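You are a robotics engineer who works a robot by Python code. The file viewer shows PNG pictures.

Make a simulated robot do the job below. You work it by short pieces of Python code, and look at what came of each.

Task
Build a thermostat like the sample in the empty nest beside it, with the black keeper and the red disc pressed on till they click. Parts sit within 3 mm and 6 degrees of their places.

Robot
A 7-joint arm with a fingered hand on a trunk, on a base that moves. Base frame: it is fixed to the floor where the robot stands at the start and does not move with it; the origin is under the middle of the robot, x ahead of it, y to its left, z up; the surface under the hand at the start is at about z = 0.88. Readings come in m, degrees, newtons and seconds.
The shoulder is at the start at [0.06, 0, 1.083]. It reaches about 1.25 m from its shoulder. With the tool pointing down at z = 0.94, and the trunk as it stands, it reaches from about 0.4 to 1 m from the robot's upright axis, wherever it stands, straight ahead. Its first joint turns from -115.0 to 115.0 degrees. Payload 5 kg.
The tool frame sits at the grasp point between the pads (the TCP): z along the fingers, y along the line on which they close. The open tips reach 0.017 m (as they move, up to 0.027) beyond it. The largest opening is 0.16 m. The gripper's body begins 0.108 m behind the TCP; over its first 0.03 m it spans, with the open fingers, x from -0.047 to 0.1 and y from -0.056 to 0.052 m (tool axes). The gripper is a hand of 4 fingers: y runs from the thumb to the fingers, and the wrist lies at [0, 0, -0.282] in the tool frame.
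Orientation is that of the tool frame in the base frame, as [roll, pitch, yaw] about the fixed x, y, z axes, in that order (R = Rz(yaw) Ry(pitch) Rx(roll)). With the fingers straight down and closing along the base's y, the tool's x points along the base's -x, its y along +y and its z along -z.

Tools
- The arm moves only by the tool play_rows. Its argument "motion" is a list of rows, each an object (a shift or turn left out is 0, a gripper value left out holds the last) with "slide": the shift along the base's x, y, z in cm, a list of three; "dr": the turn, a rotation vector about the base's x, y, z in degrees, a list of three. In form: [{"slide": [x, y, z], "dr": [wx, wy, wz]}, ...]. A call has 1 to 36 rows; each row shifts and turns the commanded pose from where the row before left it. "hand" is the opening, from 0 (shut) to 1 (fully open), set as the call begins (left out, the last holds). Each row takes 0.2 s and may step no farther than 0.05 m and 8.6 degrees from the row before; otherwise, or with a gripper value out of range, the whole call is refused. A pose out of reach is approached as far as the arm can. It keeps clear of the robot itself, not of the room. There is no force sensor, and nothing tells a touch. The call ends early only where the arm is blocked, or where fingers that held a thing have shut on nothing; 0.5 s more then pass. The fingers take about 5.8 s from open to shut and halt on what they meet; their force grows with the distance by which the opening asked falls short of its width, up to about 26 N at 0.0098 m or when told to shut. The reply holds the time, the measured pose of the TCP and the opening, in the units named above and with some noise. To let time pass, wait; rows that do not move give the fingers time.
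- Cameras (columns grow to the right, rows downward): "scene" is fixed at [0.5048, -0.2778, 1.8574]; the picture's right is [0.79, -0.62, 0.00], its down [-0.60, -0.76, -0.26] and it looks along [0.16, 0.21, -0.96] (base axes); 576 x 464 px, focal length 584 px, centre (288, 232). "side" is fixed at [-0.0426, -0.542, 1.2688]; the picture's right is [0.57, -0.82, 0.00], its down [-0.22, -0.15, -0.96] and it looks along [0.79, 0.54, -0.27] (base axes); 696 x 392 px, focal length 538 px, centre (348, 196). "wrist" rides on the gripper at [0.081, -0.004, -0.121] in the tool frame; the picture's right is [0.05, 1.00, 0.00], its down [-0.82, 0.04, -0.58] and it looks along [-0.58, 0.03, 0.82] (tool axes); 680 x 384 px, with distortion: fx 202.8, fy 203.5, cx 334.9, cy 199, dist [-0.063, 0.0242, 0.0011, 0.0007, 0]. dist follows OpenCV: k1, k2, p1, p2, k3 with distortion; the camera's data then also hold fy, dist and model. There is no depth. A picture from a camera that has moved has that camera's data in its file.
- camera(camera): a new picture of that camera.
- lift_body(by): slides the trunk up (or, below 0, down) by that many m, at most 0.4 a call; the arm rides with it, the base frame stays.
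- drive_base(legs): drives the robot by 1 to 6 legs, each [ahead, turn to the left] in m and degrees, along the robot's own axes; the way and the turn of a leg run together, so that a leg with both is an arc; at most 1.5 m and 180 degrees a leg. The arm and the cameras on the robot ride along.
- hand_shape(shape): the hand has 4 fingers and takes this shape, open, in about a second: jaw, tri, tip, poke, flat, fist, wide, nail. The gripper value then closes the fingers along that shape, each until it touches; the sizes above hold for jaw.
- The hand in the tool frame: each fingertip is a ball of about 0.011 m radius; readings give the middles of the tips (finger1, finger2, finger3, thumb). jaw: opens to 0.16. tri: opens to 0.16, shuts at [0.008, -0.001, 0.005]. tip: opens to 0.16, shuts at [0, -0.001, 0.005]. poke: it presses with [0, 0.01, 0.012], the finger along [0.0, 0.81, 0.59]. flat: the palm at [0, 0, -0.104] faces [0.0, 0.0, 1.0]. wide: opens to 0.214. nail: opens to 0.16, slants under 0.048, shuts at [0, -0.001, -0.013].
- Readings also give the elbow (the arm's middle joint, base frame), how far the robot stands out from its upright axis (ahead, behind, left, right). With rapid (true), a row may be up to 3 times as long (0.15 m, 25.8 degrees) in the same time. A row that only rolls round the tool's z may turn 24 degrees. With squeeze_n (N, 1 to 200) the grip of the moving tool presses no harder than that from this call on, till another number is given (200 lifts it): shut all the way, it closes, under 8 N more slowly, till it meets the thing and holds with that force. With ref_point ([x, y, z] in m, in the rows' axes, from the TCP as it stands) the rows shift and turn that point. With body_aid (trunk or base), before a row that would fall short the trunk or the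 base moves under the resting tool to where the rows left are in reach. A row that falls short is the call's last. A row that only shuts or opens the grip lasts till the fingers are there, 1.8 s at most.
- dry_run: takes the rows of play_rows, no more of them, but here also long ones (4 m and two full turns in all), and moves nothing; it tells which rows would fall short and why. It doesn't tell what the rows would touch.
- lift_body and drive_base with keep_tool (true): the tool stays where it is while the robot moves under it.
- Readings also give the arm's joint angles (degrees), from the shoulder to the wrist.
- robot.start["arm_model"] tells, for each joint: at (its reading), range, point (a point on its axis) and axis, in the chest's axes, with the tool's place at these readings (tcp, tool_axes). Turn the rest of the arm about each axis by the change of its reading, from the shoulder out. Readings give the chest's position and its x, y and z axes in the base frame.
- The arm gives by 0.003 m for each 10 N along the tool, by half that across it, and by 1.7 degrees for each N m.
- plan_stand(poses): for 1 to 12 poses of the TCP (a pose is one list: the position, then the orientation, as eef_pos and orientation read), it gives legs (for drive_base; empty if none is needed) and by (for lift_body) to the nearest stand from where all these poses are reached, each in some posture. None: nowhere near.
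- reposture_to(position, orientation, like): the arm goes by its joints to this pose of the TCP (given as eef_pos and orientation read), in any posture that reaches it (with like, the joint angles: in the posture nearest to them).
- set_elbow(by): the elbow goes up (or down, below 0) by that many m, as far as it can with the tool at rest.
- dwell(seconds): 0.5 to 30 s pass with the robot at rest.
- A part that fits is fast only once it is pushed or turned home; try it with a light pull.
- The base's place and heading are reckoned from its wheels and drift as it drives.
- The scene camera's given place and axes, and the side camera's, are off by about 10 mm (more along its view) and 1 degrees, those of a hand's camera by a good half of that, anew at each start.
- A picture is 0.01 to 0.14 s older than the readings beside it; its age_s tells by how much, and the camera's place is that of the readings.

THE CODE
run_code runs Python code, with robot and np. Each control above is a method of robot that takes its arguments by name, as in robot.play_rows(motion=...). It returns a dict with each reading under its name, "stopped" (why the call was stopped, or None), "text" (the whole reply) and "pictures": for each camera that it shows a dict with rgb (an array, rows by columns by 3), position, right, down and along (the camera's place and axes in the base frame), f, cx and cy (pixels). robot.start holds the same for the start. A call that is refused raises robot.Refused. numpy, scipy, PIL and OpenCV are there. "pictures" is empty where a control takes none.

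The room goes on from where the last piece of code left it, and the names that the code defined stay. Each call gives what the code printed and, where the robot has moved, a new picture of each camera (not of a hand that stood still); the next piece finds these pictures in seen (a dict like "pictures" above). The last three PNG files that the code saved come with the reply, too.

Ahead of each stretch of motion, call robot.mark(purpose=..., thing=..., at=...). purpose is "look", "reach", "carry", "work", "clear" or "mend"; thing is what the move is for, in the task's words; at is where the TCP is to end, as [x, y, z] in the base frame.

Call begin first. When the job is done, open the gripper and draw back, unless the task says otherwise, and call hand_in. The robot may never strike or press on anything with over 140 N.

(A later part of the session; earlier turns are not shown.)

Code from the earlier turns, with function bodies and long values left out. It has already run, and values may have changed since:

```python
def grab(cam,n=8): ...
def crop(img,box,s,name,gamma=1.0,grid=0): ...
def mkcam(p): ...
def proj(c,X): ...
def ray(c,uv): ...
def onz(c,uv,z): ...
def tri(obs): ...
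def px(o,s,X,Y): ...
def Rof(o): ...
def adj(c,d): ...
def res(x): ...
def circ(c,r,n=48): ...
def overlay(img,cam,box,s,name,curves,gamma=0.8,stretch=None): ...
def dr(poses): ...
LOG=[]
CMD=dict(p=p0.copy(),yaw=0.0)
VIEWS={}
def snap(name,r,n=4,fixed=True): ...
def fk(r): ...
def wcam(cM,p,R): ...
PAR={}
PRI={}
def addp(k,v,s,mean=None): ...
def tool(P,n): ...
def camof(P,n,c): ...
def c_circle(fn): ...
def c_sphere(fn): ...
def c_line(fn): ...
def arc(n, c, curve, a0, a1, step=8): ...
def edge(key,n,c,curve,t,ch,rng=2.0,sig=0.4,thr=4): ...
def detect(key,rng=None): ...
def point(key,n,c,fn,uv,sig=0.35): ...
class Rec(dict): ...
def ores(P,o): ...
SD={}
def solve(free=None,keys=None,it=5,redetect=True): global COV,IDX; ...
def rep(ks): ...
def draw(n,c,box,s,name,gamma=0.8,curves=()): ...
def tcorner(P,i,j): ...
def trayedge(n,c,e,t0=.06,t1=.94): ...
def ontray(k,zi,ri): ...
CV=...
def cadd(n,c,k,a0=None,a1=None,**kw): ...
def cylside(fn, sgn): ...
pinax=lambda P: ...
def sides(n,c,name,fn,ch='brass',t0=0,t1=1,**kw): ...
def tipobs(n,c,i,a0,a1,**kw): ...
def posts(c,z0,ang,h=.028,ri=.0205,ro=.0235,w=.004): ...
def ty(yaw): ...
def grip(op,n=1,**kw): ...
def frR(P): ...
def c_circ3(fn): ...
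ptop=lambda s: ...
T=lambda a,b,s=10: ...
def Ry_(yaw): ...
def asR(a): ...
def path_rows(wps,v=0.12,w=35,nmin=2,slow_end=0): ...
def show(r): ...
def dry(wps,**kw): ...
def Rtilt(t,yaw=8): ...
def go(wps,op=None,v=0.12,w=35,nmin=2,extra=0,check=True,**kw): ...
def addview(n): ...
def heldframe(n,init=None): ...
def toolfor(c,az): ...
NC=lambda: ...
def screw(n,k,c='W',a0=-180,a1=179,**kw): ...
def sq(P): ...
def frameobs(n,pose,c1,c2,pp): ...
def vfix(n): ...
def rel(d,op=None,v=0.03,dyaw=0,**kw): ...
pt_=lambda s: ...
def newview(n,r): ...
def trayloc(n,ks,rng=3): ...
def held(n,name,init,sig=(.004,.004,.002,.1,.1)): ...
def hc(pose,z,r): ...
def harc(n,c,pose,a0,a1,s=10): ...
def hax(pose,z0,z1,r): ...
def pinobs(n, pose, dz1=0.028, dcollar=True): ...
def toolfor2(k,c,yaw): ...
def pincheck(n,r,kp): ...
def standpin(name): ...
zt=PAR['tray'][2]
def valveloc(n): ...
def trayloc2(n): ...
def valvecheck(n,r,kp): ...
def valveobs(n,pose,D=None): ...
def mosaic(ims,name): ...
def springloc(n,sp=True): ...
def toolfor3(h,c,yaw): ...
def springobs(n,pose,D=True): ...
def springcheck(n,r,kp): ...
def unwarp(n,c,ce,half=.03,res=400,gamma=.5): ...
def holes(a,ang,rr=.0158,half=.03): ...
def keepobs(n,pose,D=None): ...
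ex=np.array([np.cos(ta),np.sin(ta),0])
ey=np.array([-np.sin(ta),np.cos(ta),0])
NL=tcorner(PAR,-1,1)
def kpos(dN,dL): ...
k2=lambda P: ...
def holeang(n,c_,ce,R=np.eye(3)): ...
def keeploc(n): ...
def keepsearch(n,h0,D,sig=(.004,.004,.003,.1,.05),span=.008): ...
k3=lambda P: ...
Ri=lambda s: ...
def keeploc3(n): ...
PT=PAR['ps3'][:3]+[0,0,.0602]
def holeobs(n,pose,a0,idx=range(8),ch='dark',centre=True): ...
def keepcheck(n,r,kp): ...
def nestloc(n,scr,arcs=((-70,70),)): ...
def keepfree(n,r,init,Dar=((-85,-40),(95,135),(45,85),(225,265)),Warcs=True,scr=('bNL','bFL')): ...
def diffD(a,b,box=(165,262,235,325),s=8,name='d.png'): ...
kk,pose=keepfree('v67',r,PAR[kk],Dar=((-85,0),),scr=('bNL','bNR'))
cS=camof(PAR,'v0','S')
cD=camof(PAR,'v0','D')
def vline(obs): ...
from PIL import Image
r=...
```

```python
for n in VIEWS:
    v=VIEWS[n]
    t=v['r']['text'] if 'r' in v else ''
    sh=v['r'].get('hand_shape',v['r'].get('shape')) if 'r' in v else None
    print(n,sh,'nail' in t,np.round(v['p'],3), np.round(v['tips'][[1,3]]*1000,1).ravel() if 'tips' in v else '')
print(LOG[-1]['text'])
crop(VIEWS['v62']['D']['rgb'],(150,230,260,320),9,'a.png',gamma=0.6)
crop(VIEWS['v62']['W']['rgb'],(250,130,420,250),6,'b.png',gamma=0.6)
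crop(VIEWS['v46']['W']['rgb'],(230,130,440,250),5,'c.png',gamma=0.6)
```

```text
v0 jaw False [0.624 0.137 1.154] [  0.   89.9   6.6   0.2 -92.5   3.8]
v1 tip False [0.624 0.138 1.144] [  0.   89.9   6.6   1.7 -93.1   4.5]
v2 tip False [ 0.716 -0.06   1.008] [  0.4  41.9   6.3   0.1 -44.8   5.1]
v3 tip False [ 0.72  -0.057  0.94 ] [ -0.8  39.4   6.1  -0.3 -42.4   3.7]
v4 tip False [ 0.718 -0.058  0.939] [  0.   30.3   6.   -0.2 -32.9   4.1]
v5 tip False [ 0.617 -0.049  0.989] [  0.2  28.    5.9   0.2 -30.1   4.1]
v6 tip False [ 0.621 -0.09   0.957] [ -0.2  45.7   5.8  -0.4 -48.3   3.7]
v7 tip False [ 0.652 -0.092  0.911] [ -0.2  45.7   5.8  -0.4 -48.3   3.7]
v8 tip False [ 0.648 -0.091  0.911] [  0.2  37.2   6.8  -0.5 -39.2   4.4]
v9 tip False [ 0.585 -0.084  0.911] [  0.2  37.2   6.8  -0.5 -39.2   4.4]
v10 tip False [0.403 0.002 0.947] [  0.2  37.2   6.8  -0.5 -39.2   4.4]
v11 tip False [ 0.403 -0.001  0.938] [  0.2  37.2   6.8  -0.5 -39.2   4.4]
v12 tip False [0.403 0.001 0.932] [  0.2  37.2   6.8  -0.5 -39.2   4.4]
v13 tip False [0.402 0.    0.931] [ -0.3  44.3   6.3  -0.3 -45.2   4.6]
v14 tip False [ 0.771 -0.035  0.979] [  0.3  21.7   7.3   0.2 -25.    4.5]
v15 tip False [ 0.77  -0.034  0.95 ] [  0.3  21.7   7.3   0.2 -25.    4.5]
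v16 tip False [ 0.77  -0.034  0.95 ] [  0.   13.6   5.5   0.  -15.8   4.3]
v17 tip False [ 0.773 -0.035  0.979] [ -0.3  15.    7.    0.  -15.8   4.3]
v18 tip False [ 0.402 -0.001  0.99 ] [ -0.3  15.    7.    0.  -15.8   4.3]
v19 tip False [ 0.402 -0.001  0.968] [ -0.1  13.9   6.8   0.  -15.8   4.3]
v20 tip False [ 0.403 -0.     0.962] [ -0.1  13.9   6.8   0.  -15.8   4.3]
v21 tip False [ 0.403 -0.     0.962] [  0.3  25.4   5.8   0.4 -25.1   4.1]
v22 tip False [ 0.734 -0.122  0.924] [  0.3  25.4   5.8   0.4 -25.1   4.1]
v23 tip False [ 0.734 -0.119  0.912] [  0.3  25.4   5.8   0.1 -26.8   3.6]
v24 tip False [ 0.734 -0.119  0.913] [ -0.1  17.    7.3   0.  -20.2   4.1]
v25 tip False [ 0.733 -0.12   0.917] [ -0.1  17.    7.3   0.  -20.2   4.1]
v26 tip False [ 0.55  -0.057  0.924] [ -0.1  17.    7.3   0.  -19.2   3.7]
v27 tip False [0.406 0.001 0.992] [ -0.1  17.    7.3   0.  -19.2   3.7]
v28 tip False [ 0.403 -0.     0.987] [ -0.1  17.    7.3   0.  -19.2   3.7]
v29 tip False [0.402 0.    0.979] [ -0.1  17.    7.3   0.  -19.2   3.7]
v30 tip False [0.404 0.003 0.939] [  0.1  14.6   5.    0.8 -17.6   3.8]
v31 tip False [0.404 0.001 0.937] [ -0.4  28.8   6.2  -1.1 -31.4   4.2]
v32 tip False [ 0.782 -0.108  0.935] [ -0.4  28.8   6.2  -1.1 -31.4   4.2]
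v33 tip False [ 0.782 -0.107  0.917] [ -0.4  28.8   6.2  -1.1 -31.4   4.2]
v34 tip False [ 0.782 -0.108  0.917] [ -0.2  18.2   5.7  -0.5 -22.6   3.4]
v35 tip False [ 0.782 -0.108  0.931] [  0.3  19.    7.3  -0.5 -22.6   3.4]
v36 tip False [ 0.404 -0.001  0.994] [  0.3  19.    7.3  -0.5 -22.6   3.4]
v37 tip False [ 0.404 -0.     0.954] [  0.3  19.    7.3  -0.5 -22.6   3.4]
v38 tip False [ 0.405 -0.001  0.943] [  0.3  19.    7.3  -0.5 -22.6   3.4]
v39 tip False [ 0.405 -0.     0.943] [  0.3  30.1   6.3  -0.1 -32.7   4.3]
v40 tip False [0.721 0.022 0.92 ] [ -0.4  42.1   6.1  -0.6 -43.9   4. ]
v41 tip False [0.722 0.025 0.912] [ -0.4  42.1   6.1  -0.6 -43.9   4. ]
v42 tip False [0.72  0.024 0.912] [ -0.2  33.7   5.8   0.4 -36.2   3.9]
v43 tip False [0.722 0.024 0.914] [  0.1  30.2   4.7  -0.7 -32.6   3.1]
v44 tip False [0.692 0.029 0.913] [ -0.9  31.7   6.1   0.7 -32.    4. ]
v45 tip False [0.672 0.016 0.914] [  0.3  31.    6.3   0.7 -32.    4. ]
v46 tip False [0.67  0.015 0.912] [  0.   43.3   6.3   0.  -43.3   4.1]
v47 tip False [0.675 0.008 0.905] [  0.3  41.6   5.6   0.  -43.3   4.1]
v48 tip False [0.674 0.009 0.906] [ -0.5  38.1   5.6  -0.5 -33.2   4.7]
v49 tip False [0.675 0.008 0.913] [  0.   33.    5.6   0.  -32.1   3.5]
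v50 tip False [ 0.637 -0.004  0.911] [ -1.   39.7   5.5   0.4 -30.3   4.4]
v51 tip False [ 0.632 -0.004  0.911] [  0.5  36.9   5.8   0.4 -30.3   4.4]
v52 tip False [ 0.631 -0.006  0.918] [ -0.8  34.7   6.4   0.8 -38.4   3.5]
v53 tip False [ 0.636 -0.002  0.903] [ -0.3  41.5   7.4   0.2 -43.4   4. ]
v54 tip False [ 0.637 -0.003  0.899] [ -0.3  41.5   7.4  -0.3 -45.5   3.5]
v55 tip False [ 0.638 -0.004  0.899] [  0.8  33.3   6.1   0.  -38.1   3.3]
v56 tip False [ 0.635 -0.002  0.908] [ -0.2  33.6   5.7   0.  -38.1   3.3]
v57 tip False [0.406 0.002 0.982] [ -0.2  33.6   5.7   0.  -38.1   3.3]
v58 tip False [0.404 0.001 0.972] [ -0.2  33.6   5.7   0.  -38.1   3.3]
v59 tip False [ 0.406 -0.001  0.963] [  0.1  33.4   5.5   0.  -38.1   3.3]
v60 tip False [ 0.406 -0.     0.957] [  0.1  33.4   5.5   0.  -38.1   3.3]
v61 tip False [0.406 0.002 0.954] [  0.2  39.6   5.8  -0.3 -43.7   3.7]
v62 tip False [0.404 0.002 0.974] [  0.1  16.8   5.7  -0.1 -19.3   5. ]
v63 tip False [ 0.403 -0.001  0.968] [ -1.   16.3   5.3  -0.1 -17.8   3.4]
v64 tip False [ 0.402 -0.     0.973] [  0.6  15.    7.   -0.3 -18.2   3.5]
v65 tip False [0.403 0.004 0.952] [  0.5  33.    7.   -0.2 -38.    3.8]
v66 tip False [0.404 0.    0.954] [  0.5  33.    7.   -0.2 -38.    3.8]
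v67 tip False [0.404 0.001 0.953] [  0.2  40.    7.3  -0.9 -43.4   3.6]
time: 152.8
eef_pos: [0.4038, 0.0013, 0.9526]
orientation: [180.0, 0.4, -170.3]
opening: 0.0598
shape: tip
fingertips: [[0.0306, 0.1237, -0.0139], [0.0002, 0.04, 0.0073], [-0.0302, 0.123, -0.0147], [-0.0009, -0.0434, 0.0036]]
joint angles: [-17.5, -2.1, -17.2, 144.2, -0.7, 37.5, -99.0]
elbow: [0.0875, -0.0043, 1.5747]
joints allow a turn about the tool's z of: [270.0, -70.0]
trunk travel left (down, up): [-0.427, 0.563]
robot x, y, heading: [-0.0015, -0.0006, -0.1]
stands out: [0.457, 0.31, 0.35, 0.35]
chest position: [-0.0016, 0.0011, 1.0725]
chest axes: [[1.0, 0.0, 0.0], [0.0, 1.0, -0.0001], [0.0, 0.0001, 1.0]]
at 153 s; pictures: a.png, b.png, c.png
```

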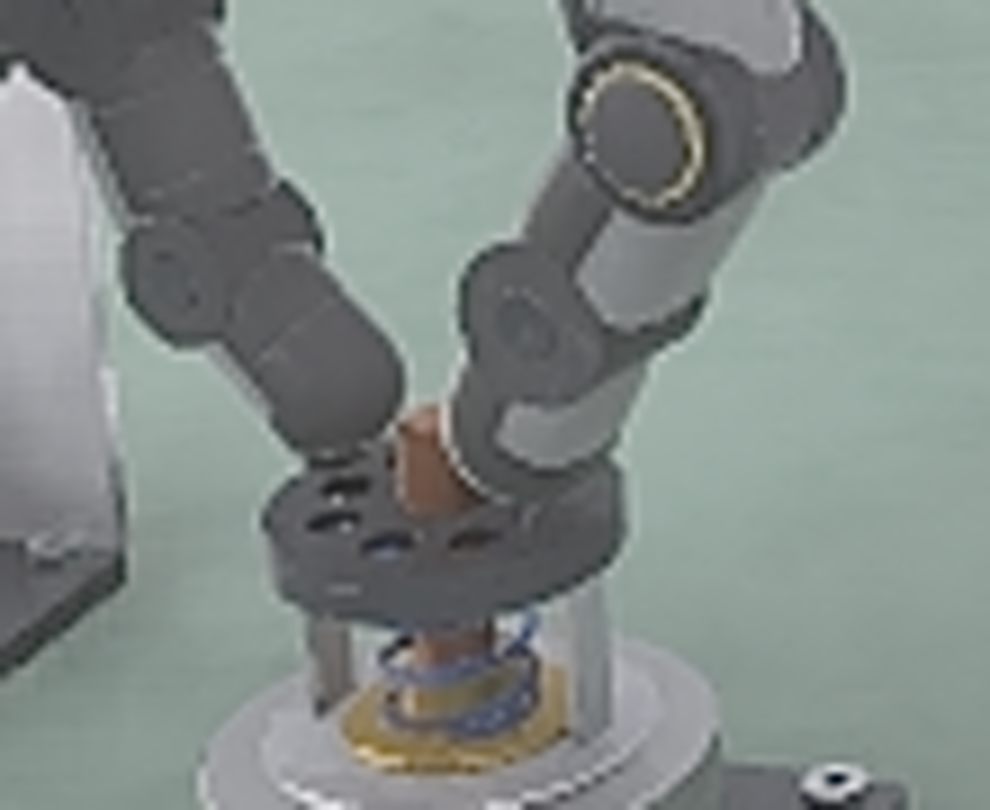

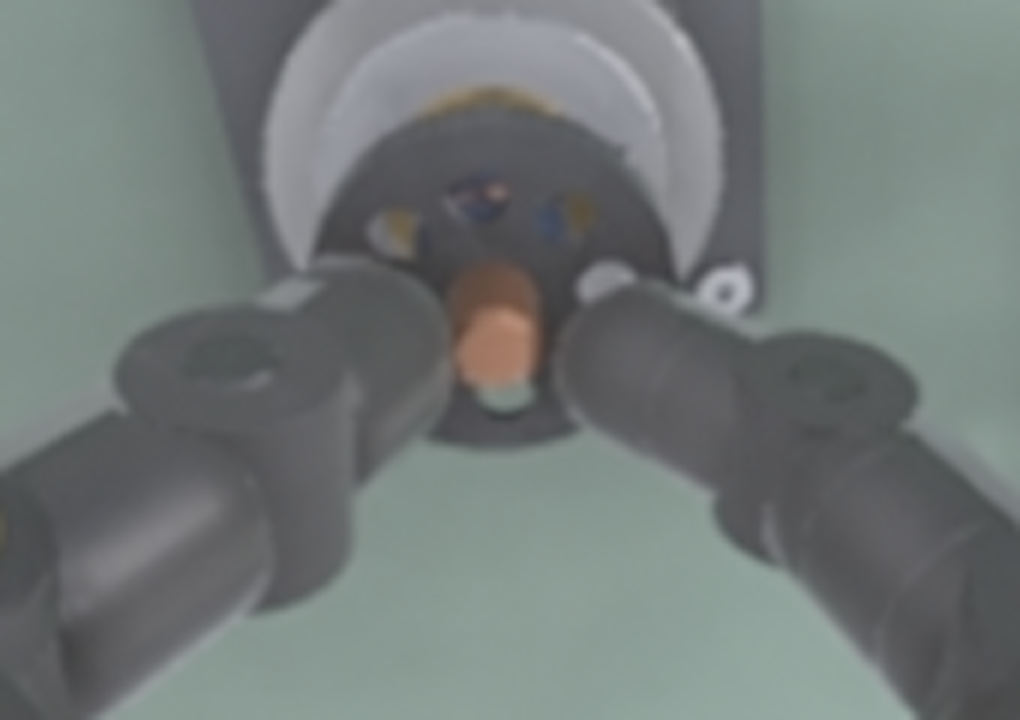

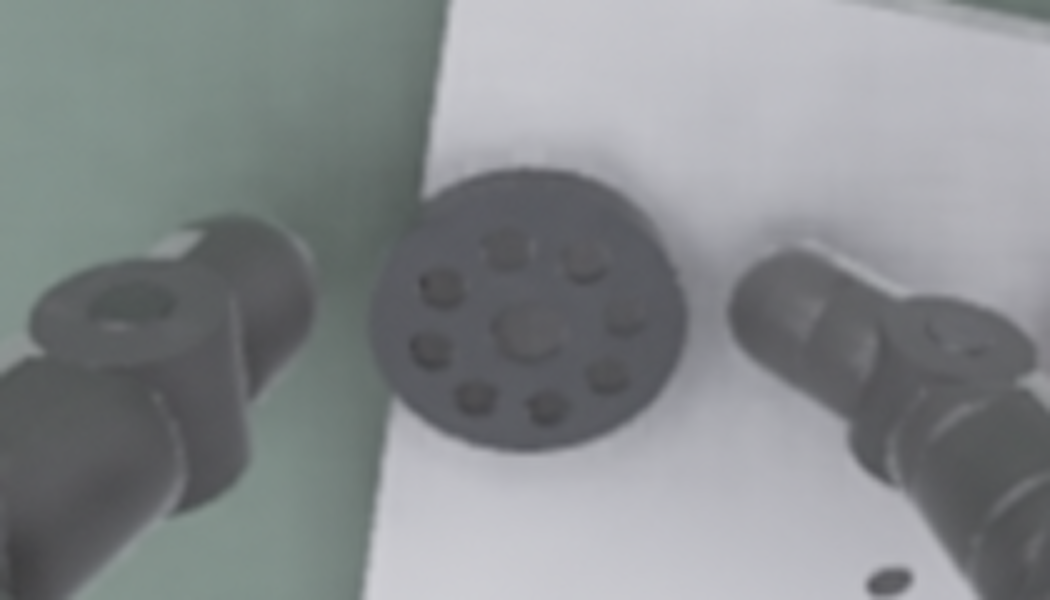

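```python
RD=np.r_[PAR['red'],zt]
tgt=RD+[0,0,0.028]+0.0009*np.r_[ty(10)[:2],0]
robot.mark(purpose='reach',thing='red disc',at=[float(x) for x in RD+[0,0,0.002]])
r=robot.hand_shape(shape='nail'); show(r)
r=go([(np.array([0.406,-0.008,1.003]),10),(np.array([0.48,-0.02,1.01]),10),(tgt+[-0.03,-0.005,0.03],10),(tgt,10)],op=0.038,v=0.11)
v=newview('v68',r)
crop(v['W']['rgb'],(240,110,440,270),5,'a.png',gamma=0.7)
crop(v['D']['rgb'],(280,170,400,260),8,'b.png',gamma=0.7)
```

```text
t 153.7 stop None pos [0.4038, 0.0012, 0.9526] ori [180.0, 0.4, -170.3] open 0.1598 tips [[0.0299, 0.1208, -0.0118], [0.0002, 0.09, 0.0073], [-0.0299, 0.1236, -0.0147], [-0.0004, -0.0902, 0.005]] cmd [0.4043 0.0007 0.9538] fk [0.4022 0.0021 0.9536]
t 159.0 stop None pos [0.7771, 0.0388, 0.9191] ori [180.0, 0.4, -170.3] open 0.0376 tips [[0.0302, 0.1186, -0.0108], [-0.0001, 0.029, -0.0112], [-0.0299, 0.1236, -0.0145], [-0.0001, -0.032, -0.0134]] cmd [0.7755 0.0403 0.9213] fk [0.7748 0.0406 0.9193]
at 159 s; pictures: scene, wrist, side, a.png, b.png
```

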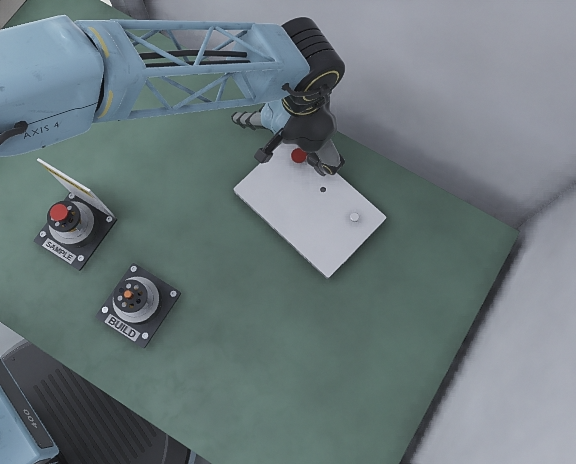

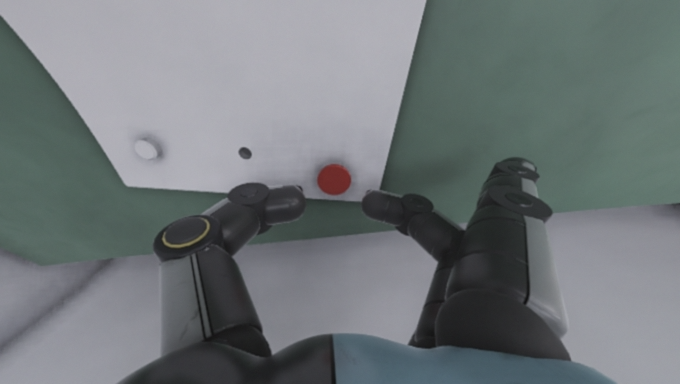

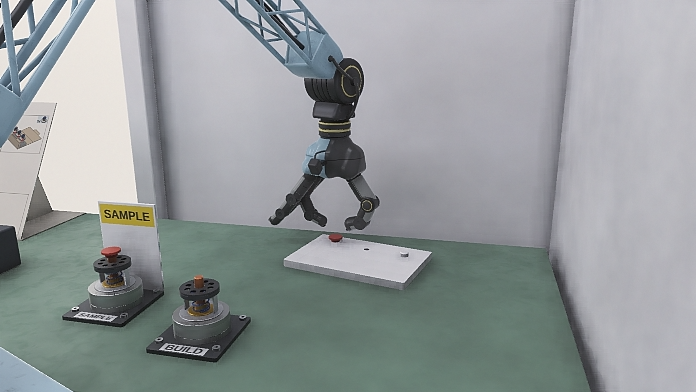

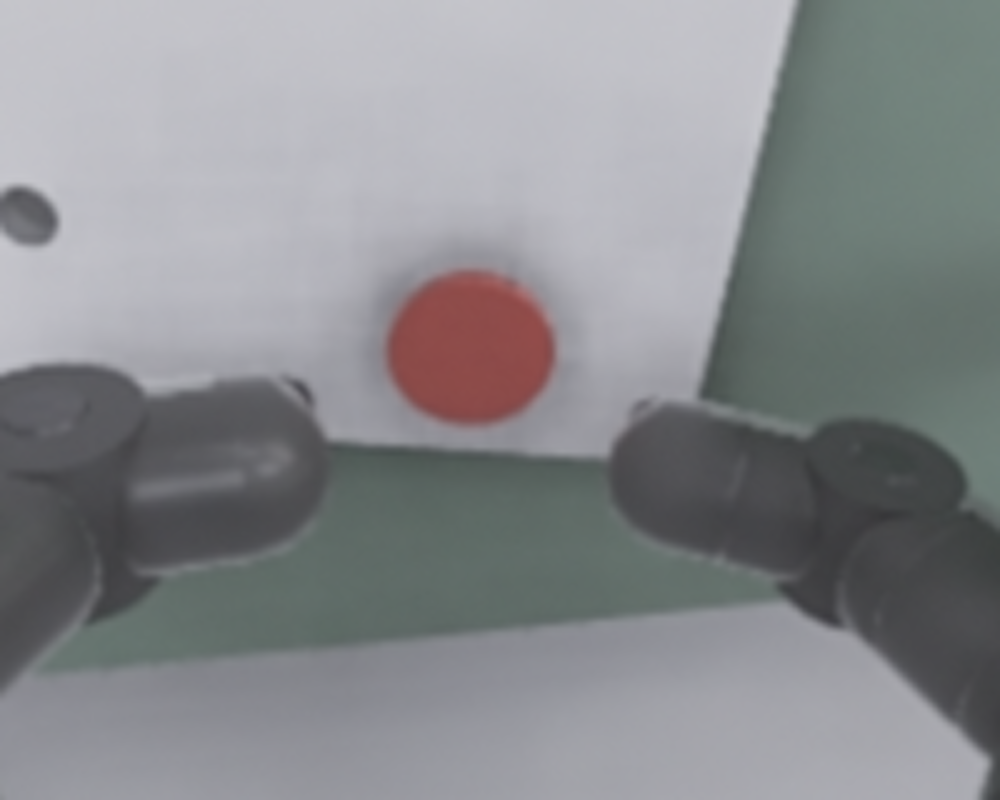

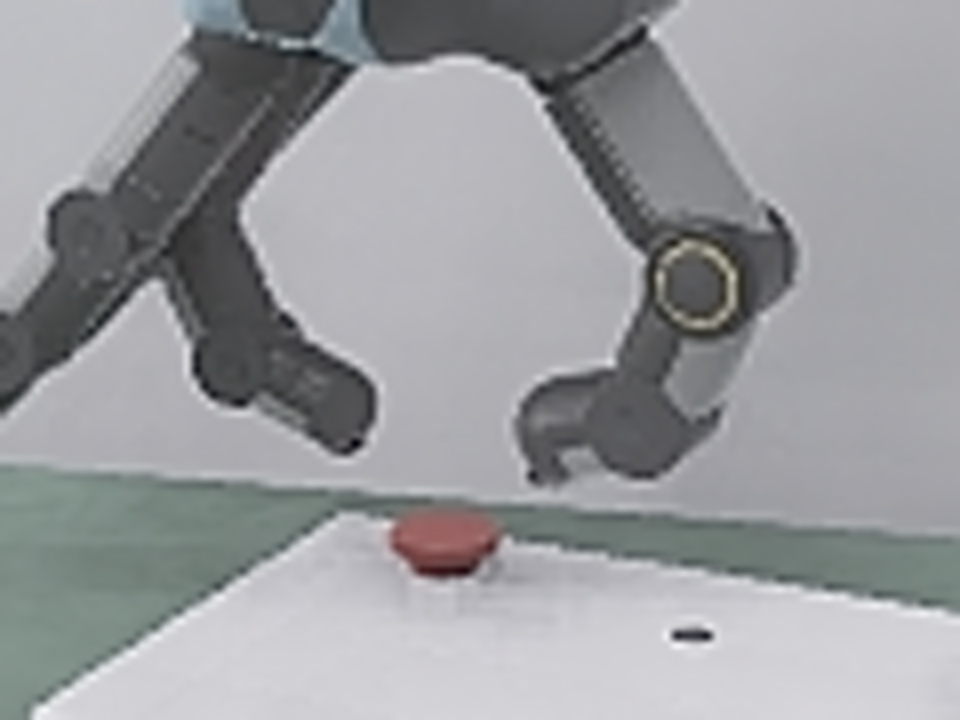

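```python
n='v68'
print(CV.keys())
trayedge(n,'W','L',.3,.9); trayedge(n,'W','R',.1,.9); trayedge(n,'W','F',.05,.35)
cadd(n,'W','redT',rng=4); cadd(n,'W','redB',rng=4)
solve(['pose_'+n],it=6)
print(tool(PAR,n)[0],VIEWS[n]['p'],CMD['p'])
draw(n,'W',(100,0,460,260),3,'a.png')
p,R=tool(PAR,n)
print('disc in tool',R.T@(np.r_[PAR['red'],zt+0.0093]-p))
```

```text
dict_keys(['fhole', 'keepT', 'keepB', 'valveF', 'redT', 'redB', 'pinT', 'pinB', 'nestO', 'nestI', 'fsH', 'fsO', 'skT', 'skB', 'srT', 'srB', 'spT', 'spB'])
[0.7775 0.04   0.9195] [0.7771 0.0388 0.9191] [0.7755 0.0403 0.9213]
disc in tool [ 0.002  -0.0003  0.0169]
at 159 s; pictures: a.png
```

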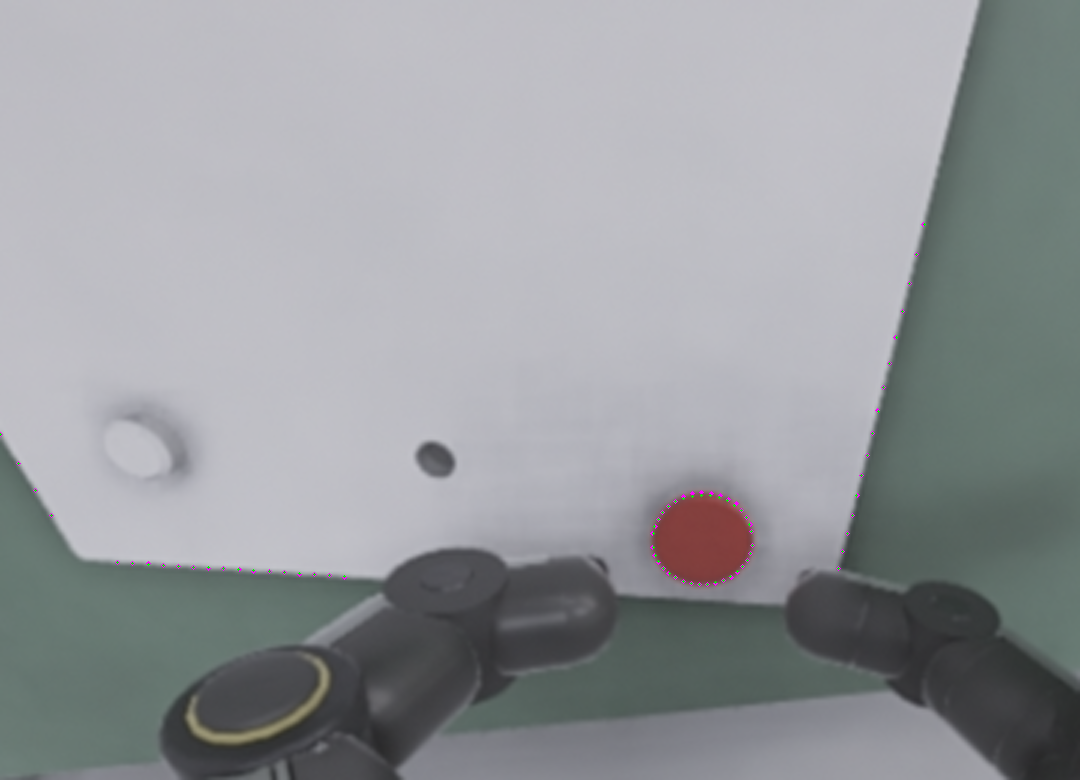

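```python
cW=camof(PAR,n,'W');cD=camof(PAR,n,'D')
def onx(c,uv,x=0):
    d=R.T@ray(c,uv);o=R.T@(c['C']-p);return o+d*(x-o[0])/d[0]
for nm,a,b in [('f',(368,191),(324,225.9)),('t',(300.6,187),(346.9,229.7))]:
    X,res=tri([(cW,a),(cD,b)]);print(nm,R.T@(X-p)*1000,res,onx(cW,a)*1000,onx(cD,b)*1000)
Wimg=grab('wrist',12)['rgb'];Dimg=grab('side',12)['rgb']
def sph(c,X,r):
    d=X-c['C'];d/=np.linalg.norm(d);a=np.cross(d,[0,0,1.]);a/=np.linalg.norm(a);b=np.cross(d,a);t=np.linspace(0,6.29,40)[:,None];return X+r*(np.cos(t)*a+np.sin(t)*b)
tp=VIEWS[n]['tips']
overlay(Wimg,cW,(270,155,400,235),8,'a.png',[sph(cW,p+R@tp[1],.011),sph(cW,p+R@tp[3],.013)],gamma=0.6)
overlay(Dimg,cD,(305,205,375,250),14,'b.png',[sph(cD,p+R@tp[1],.011),sph(cD,p+R@tp[3],.013),np.array([p+R@[0,-.05,0],p+R@[0,.05,0]])],gamma=0.7)
crop(Dimg,(85,235,140,285),16,'c.png',gamma=0.7)
```

```text
f [ 5.946  23.6428 -2.7628] [array([-0.7612,  0.352 ]), array([-0.3091,  0.039 ])] [ 0.     26.5215  7.1015] [ 0.     26.0006 -0.6213]
t [  6.1563 -25.698   -1.7083] [array([-0.7073,  0.5756]), array([-0.3046,  0.1609])] [  0.     -26.8107   8.9178] [  0.     -23.5385   0.2772]
at 159 s; pictures: a.png, b.png, c.png
```

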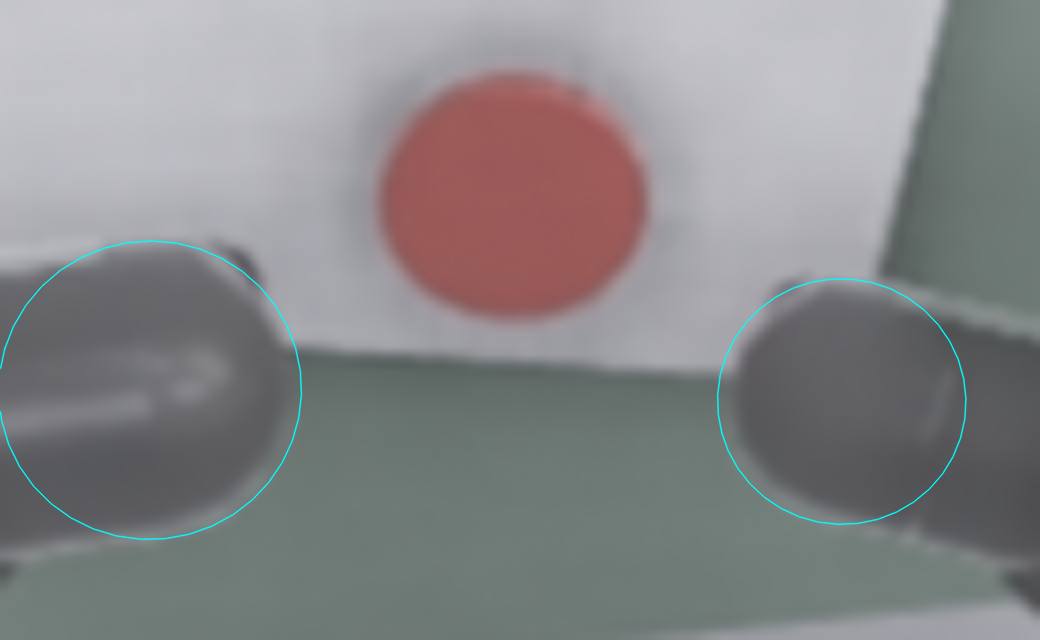

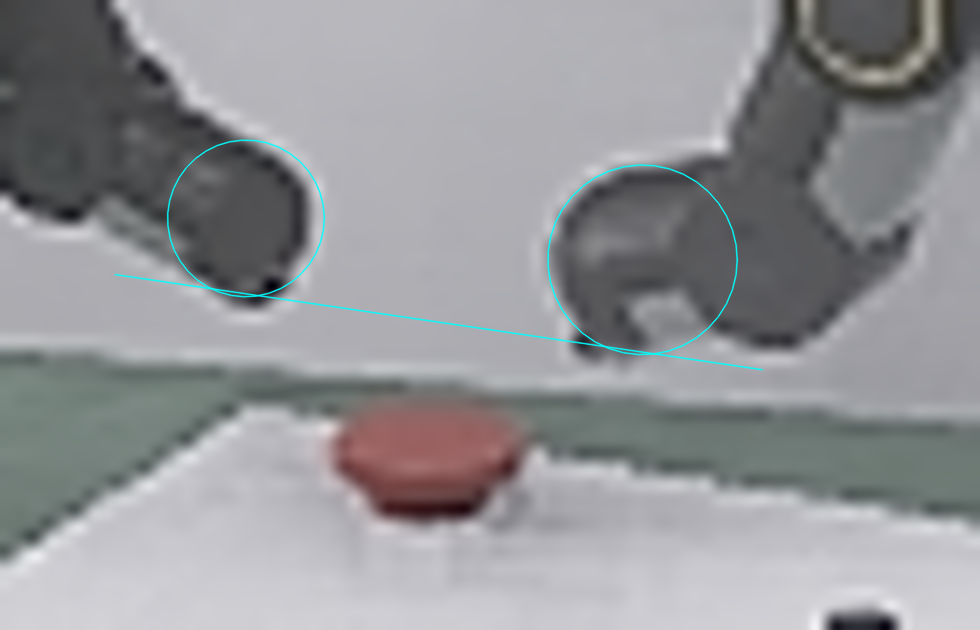

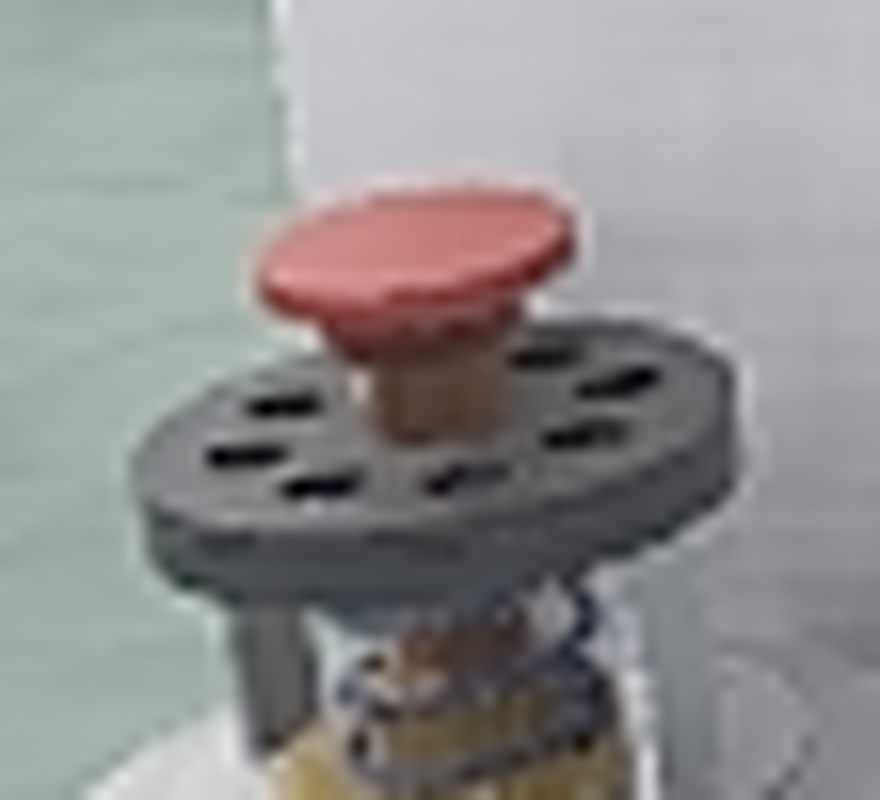

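```python
r=go([(np.array([0.7740,0.0401,0.8946]),10)],v=0.035)
n='v69';v=newview(n,r)
def trayloc(n,red=True):
    trayedge(n,'W','L',.3,.75); trayedge(n,'W','R',.1,.9); trayedge(n,'W','F',.05,.3)
    if red: cadd(n,'W','redT',rng=4); cadd(n,'W','redB',rng=4)
    solve(['pose_'+n],it=6)
    print(tool(PAR,n)[0],VIEWS[n]['p'],CMD['p'])
trayloc(n)
draw(n,'W',(60,0,460,280),3,'a.png')
p,R=tool(PAR,n)
print('disc in tool',1000*R.T@(np.r_[PAR['red'],zt+0.0093]-p))
crop(v['D']['rgb'],(300,210,380,260),12,'b.png',gamma=0.7)
```

```text
t 160.8 stop None pos [0.7736, 0.0416, 0.892] ori [180.0, 0.4, -170.3] open 0.0376 tips [[0.0302, 0.1186, -0.0108], [-0.0001, 0.029, -0.0112], [-0.0299, 0.1236, -0.0145], [-0.0001, -0.032, -0.0134]] cmd [0.774  0.0401 0.8946] fk [0.7719 0.0417 0.8925]
[0.774  0.0411 0.8928] [0.7736 0.0416 0.892 ] [0.774  0.0401 0.8946]
disc in tool [-1.403  -1.8978 -9.7527]
at 161 s; pictures: scene, wrist, side, a.png, b.png
```

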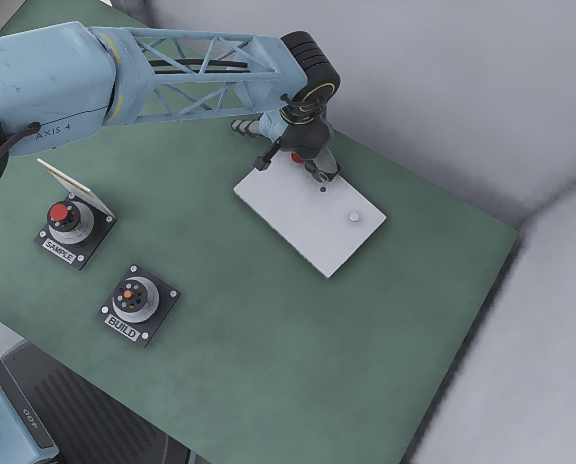

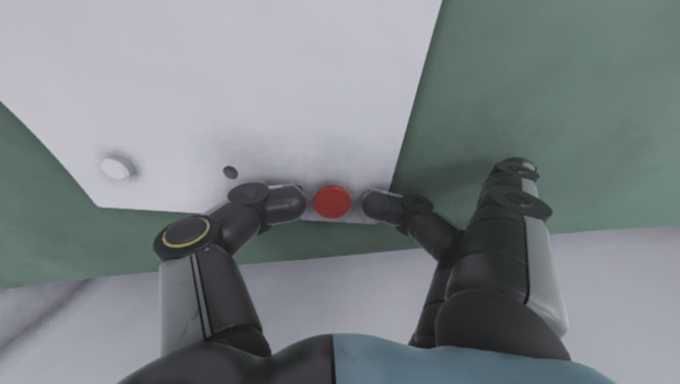

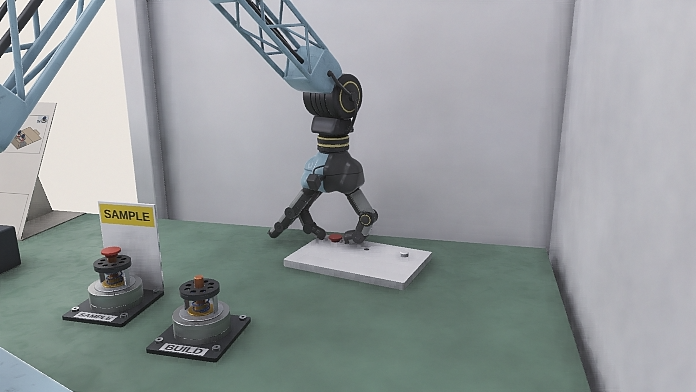

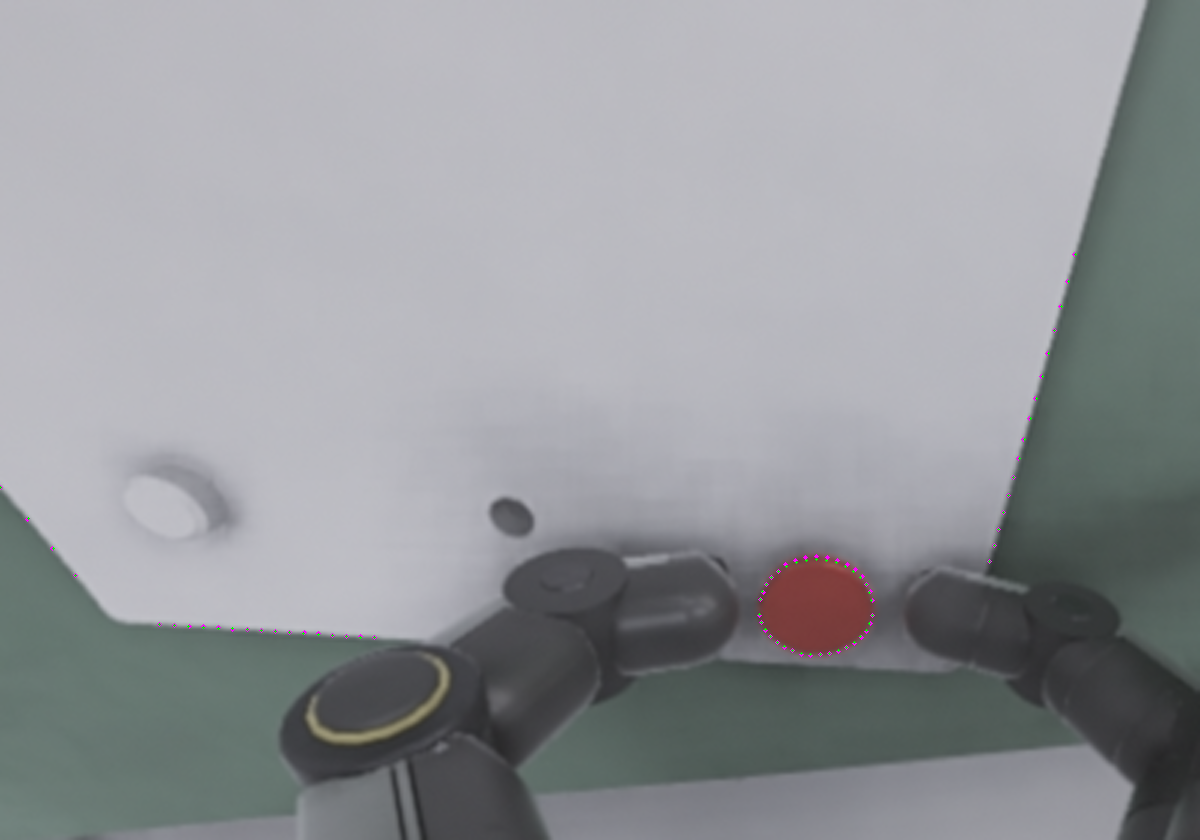

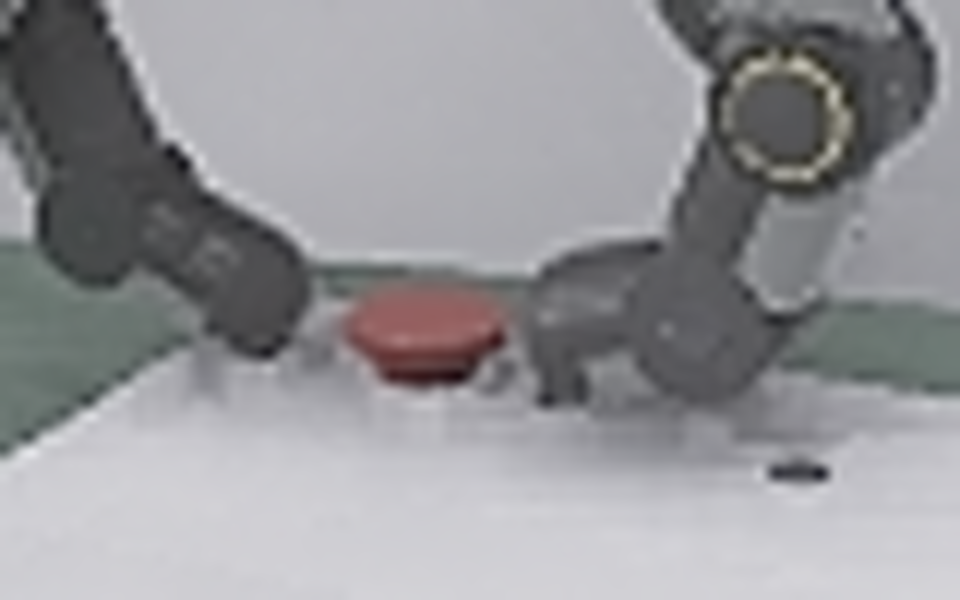

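```python
r=rel([1.3,-0.9,-0.9])
n='v70';v=newview(n,r)
trayloc(n)
draw(n,'W',(270,160,400,240),8,'a.png')
p,R=tool(PAR,n)
print('disc in tool',1000*R.T@(np.r_[PAR['red'],zt+0.0093]-p))
```

```text
t 161.7 stop None pos [0.7747, 0.0398, 0.8922] ori [179.9, 0.4, -170.3] open 0.0381 tips [[0.0302, 0.1186, -0.0108], [0.0002, 0.0294, -0.0119], [-0.0299, 0.1236, -0.0145], [-0.0001, -0.032, -0.0134]] cmd [0.7753 0.0392 0.8937] fk [0.7761 0.0393 0.8921]
[0.7757 0.0408 0.8921] [0.7747 0.0398 0.8922] [0.7753 0.0392 0.8937]
disc in tool [  0.2254  -1.2908 -10.5134]
at 162 s; pictures: scene, wrist, side, a.png
```

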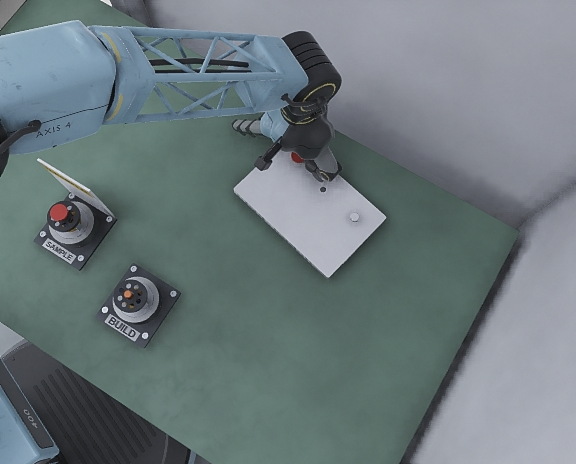

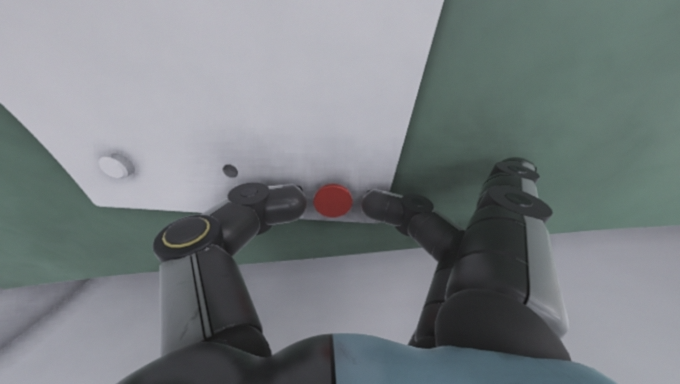

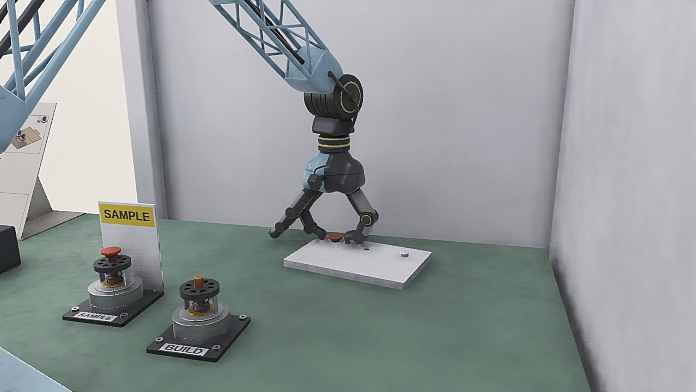

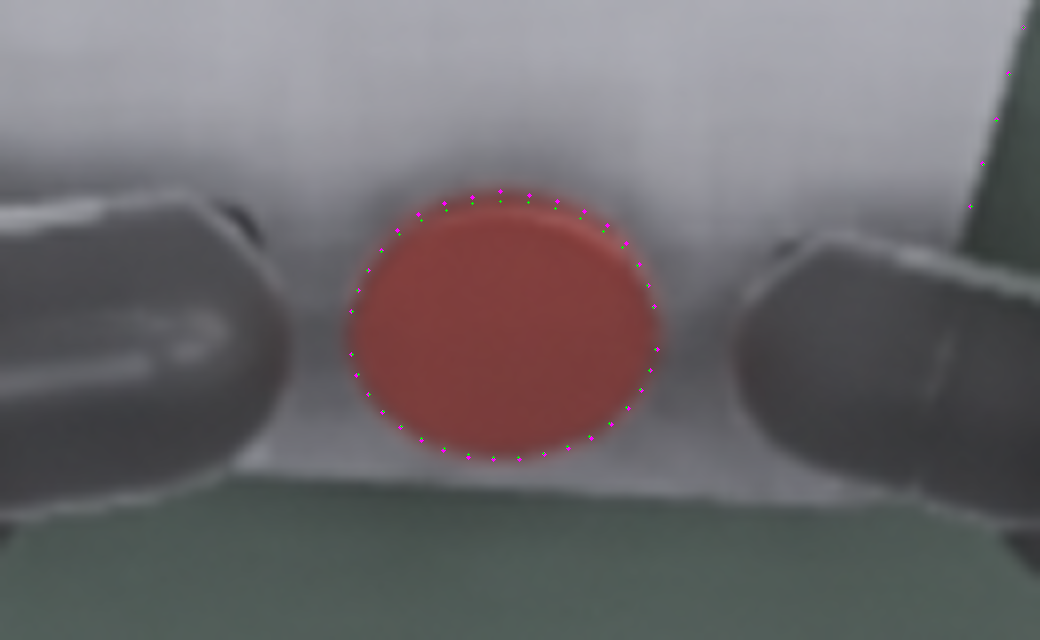

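```python
r=grip(0,n=2,squeeze_n=4)
n='v71';v=newview(n,r)
trayloc(n,red=False)
def redfit(n,init,sig=(.003,.003,.001,.05,.05),Wt=((100,260),),Wb=((-80,-35),(35,80)),Dt=(),Db=()):
    k,pose=held(n,'hr',init,sig)
    cT=hc(pose,0,0.0136);cB=hc(pose,-0.0020,0.0136)
    for i in range(2):
        for a in Wt: edge(f'{n}WrT{a[0]}',n,'W',cT,harc(n,'W',pose,*a),'red',rng=3)
        for a in Wb: edge(f'{n}WrB{a[0]}',n,'W',cB,harc(n,'W',pose,*a),'red',rng=3)
        for a in Dt: edge(f'{n}DrT{a[0]}',n,'D',cT,harc(n,'D',pose,*a),'red',rng=2.5)
        for a in Db: edge(f'{n}DrB{a[0]}',n,'D',cB,harc(n,'D',pose,*a),'red',rng=2.5)
        solve([k],it=6)
    c,Rr=pose(PAR)
    print(k,np.round(PAR[k][:3]*1000,2),np.round(np.degrees(PAR[k][3:]),1),'sd',np.round(SD[k][:3]*1000,2),np.round(np.degrees(SD[k][3:]),1),'world',c,'axis',Rr[:,2])
    return k,pose
k,pose=redfit(n,[0.0002,-0.0008,-0.0105,0,0],Wt=((115,245),),Wb=((-70,-35),(35,70)))
draw(n,'W',(270,160,400,240),8,'a.png')
crop(v['D']['rgb'],(300,210,380,260),12,'b.png',gamma=0.7)
```

```text
t 163.4 stop None pos [0.7747, 0.0396, 0.8921] ori [180.0, 0.4, -170.3] open 0.0228 tips [[0.0293, 0.1144, -0.0066], [0.0003, 0.0204, -0.0125], [-0.0296, 0.1112, -0.0042], [-0.0002, -0.0264, -0.0134]] cmd [0.7753 0.0392 0.8937] fk [0.7761 0.0393 0.8921]
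[0.7755 0.0404 0.892 ] [0.7747 0.0396 0.8921] [0.7753 0.0392 0.8937]
hr_v71 [  0.06  -2.05 -10.66] [ 1.  -1.4] sd [0.51 0.12 0.75] [1.2 1.3] world [0.7757 0.0383 0.9027] axis [-0.0337  0.0113  0.9994]
at 163 s; pictures: scene, wrist, side, a.png, b.png
```

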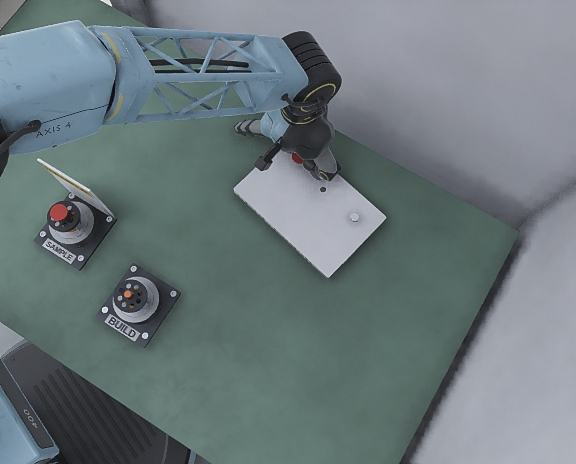

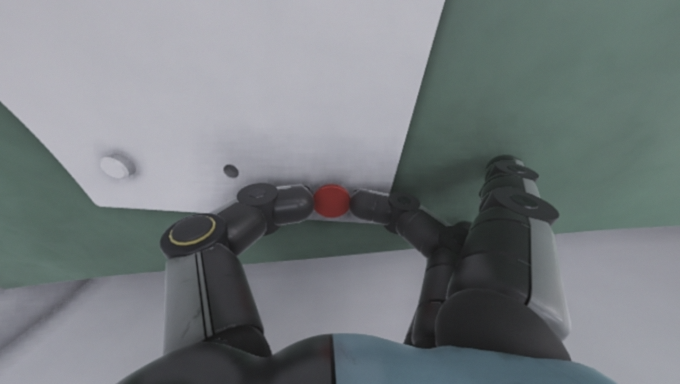

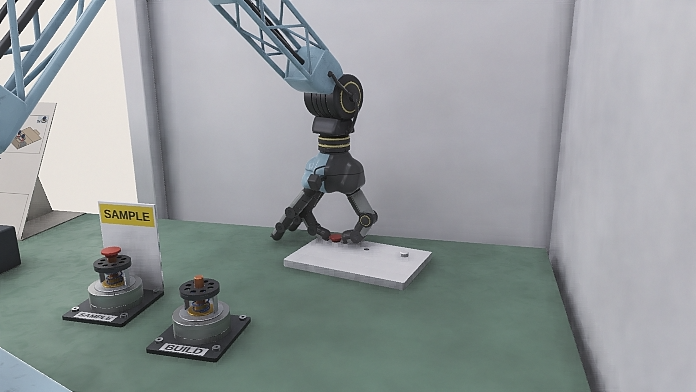

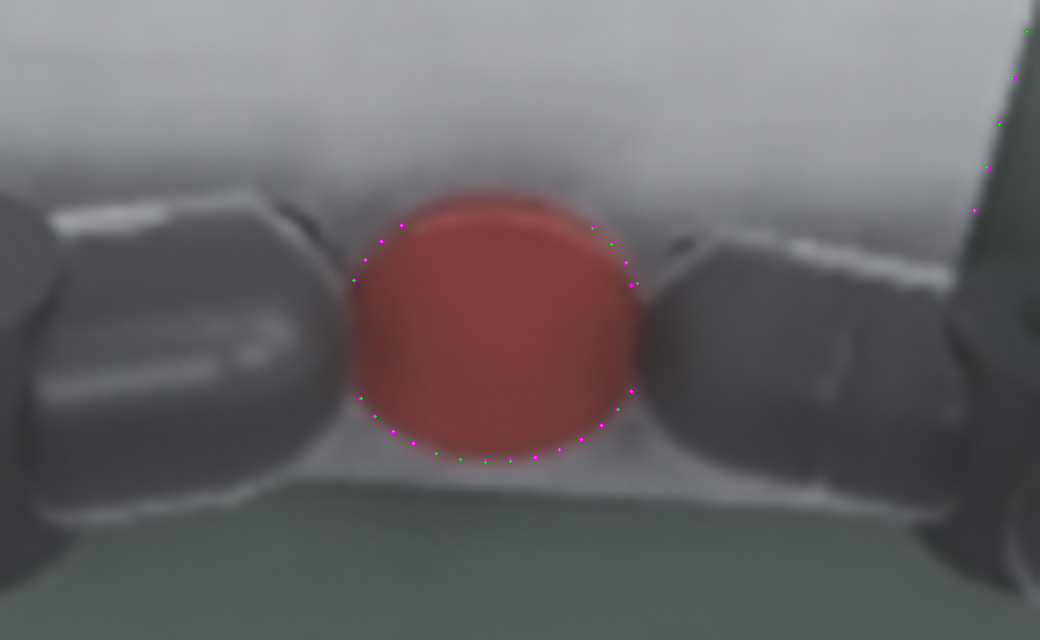

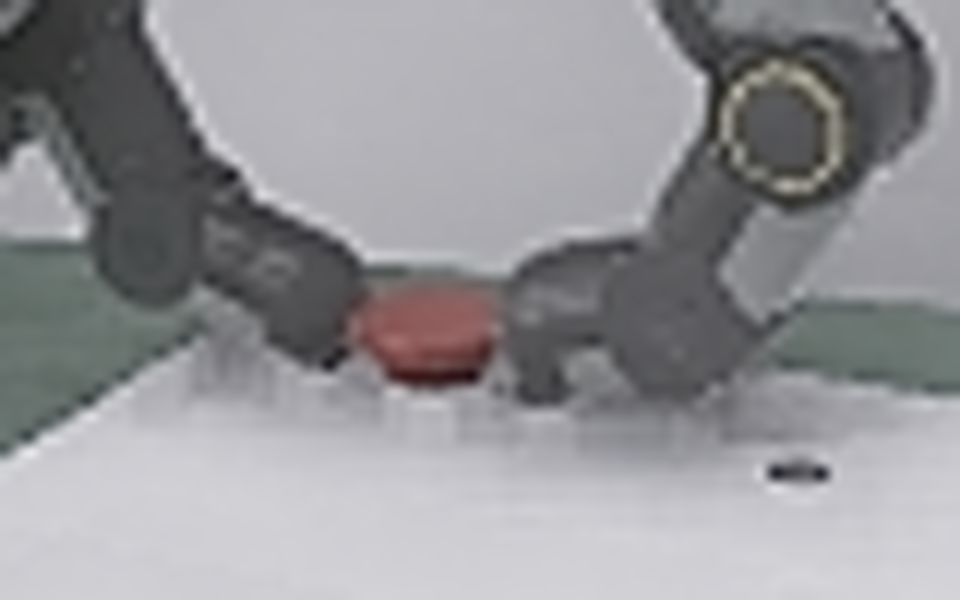

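```python
robot.mark(purpose='carry',thing='red disc',at=[0.4036,0.002,0.961])
r=rel([0,0,10],v=0.03)
n='v72';v=newview(n,r)
trayloc(n,red=False)
k,pose=redfit(n,PAR['hr_v71'],Wt=((115,245),),Wb=((-70,-35),(35,70)))
draw(n,'W',(270,160,400,240),8,'a.png')
crop(v['D']['rgb'],(300,205,380,255),12,'b.png',gamma=0.7)
```

```text
t 164.3 stop None pos [0.7737, 0.04, 0.9012] ori [180.0, 0.4, -170.3] open 0.0226 tips [[0.0298, 0.1053, -0.0017], [0.0003, 0.0204, -0.0125], [-0.0294, 0.1111, -0.0026], [-0.0002, -0.0264, -0.0134]] cmd [0.7753 0.0392 0.9037] fk [0.7757 0.0394 0.9009]
[0.7754 0.0407 0.9011] [0.7737 0.04   0.9012] [0.7753 0.0392 0.9037]
hr_v72 [  0.31  -2.23 -10.64] [ 0.6 -2.6] sd [0.49 0.12 0.74] [1.2 1.4] world [0.7754 0.0384 0.9117] axis [-0.0531  0.0013  0.9986]
at 164 s; pictures: scene, wrist, side, a.png, b.png
```

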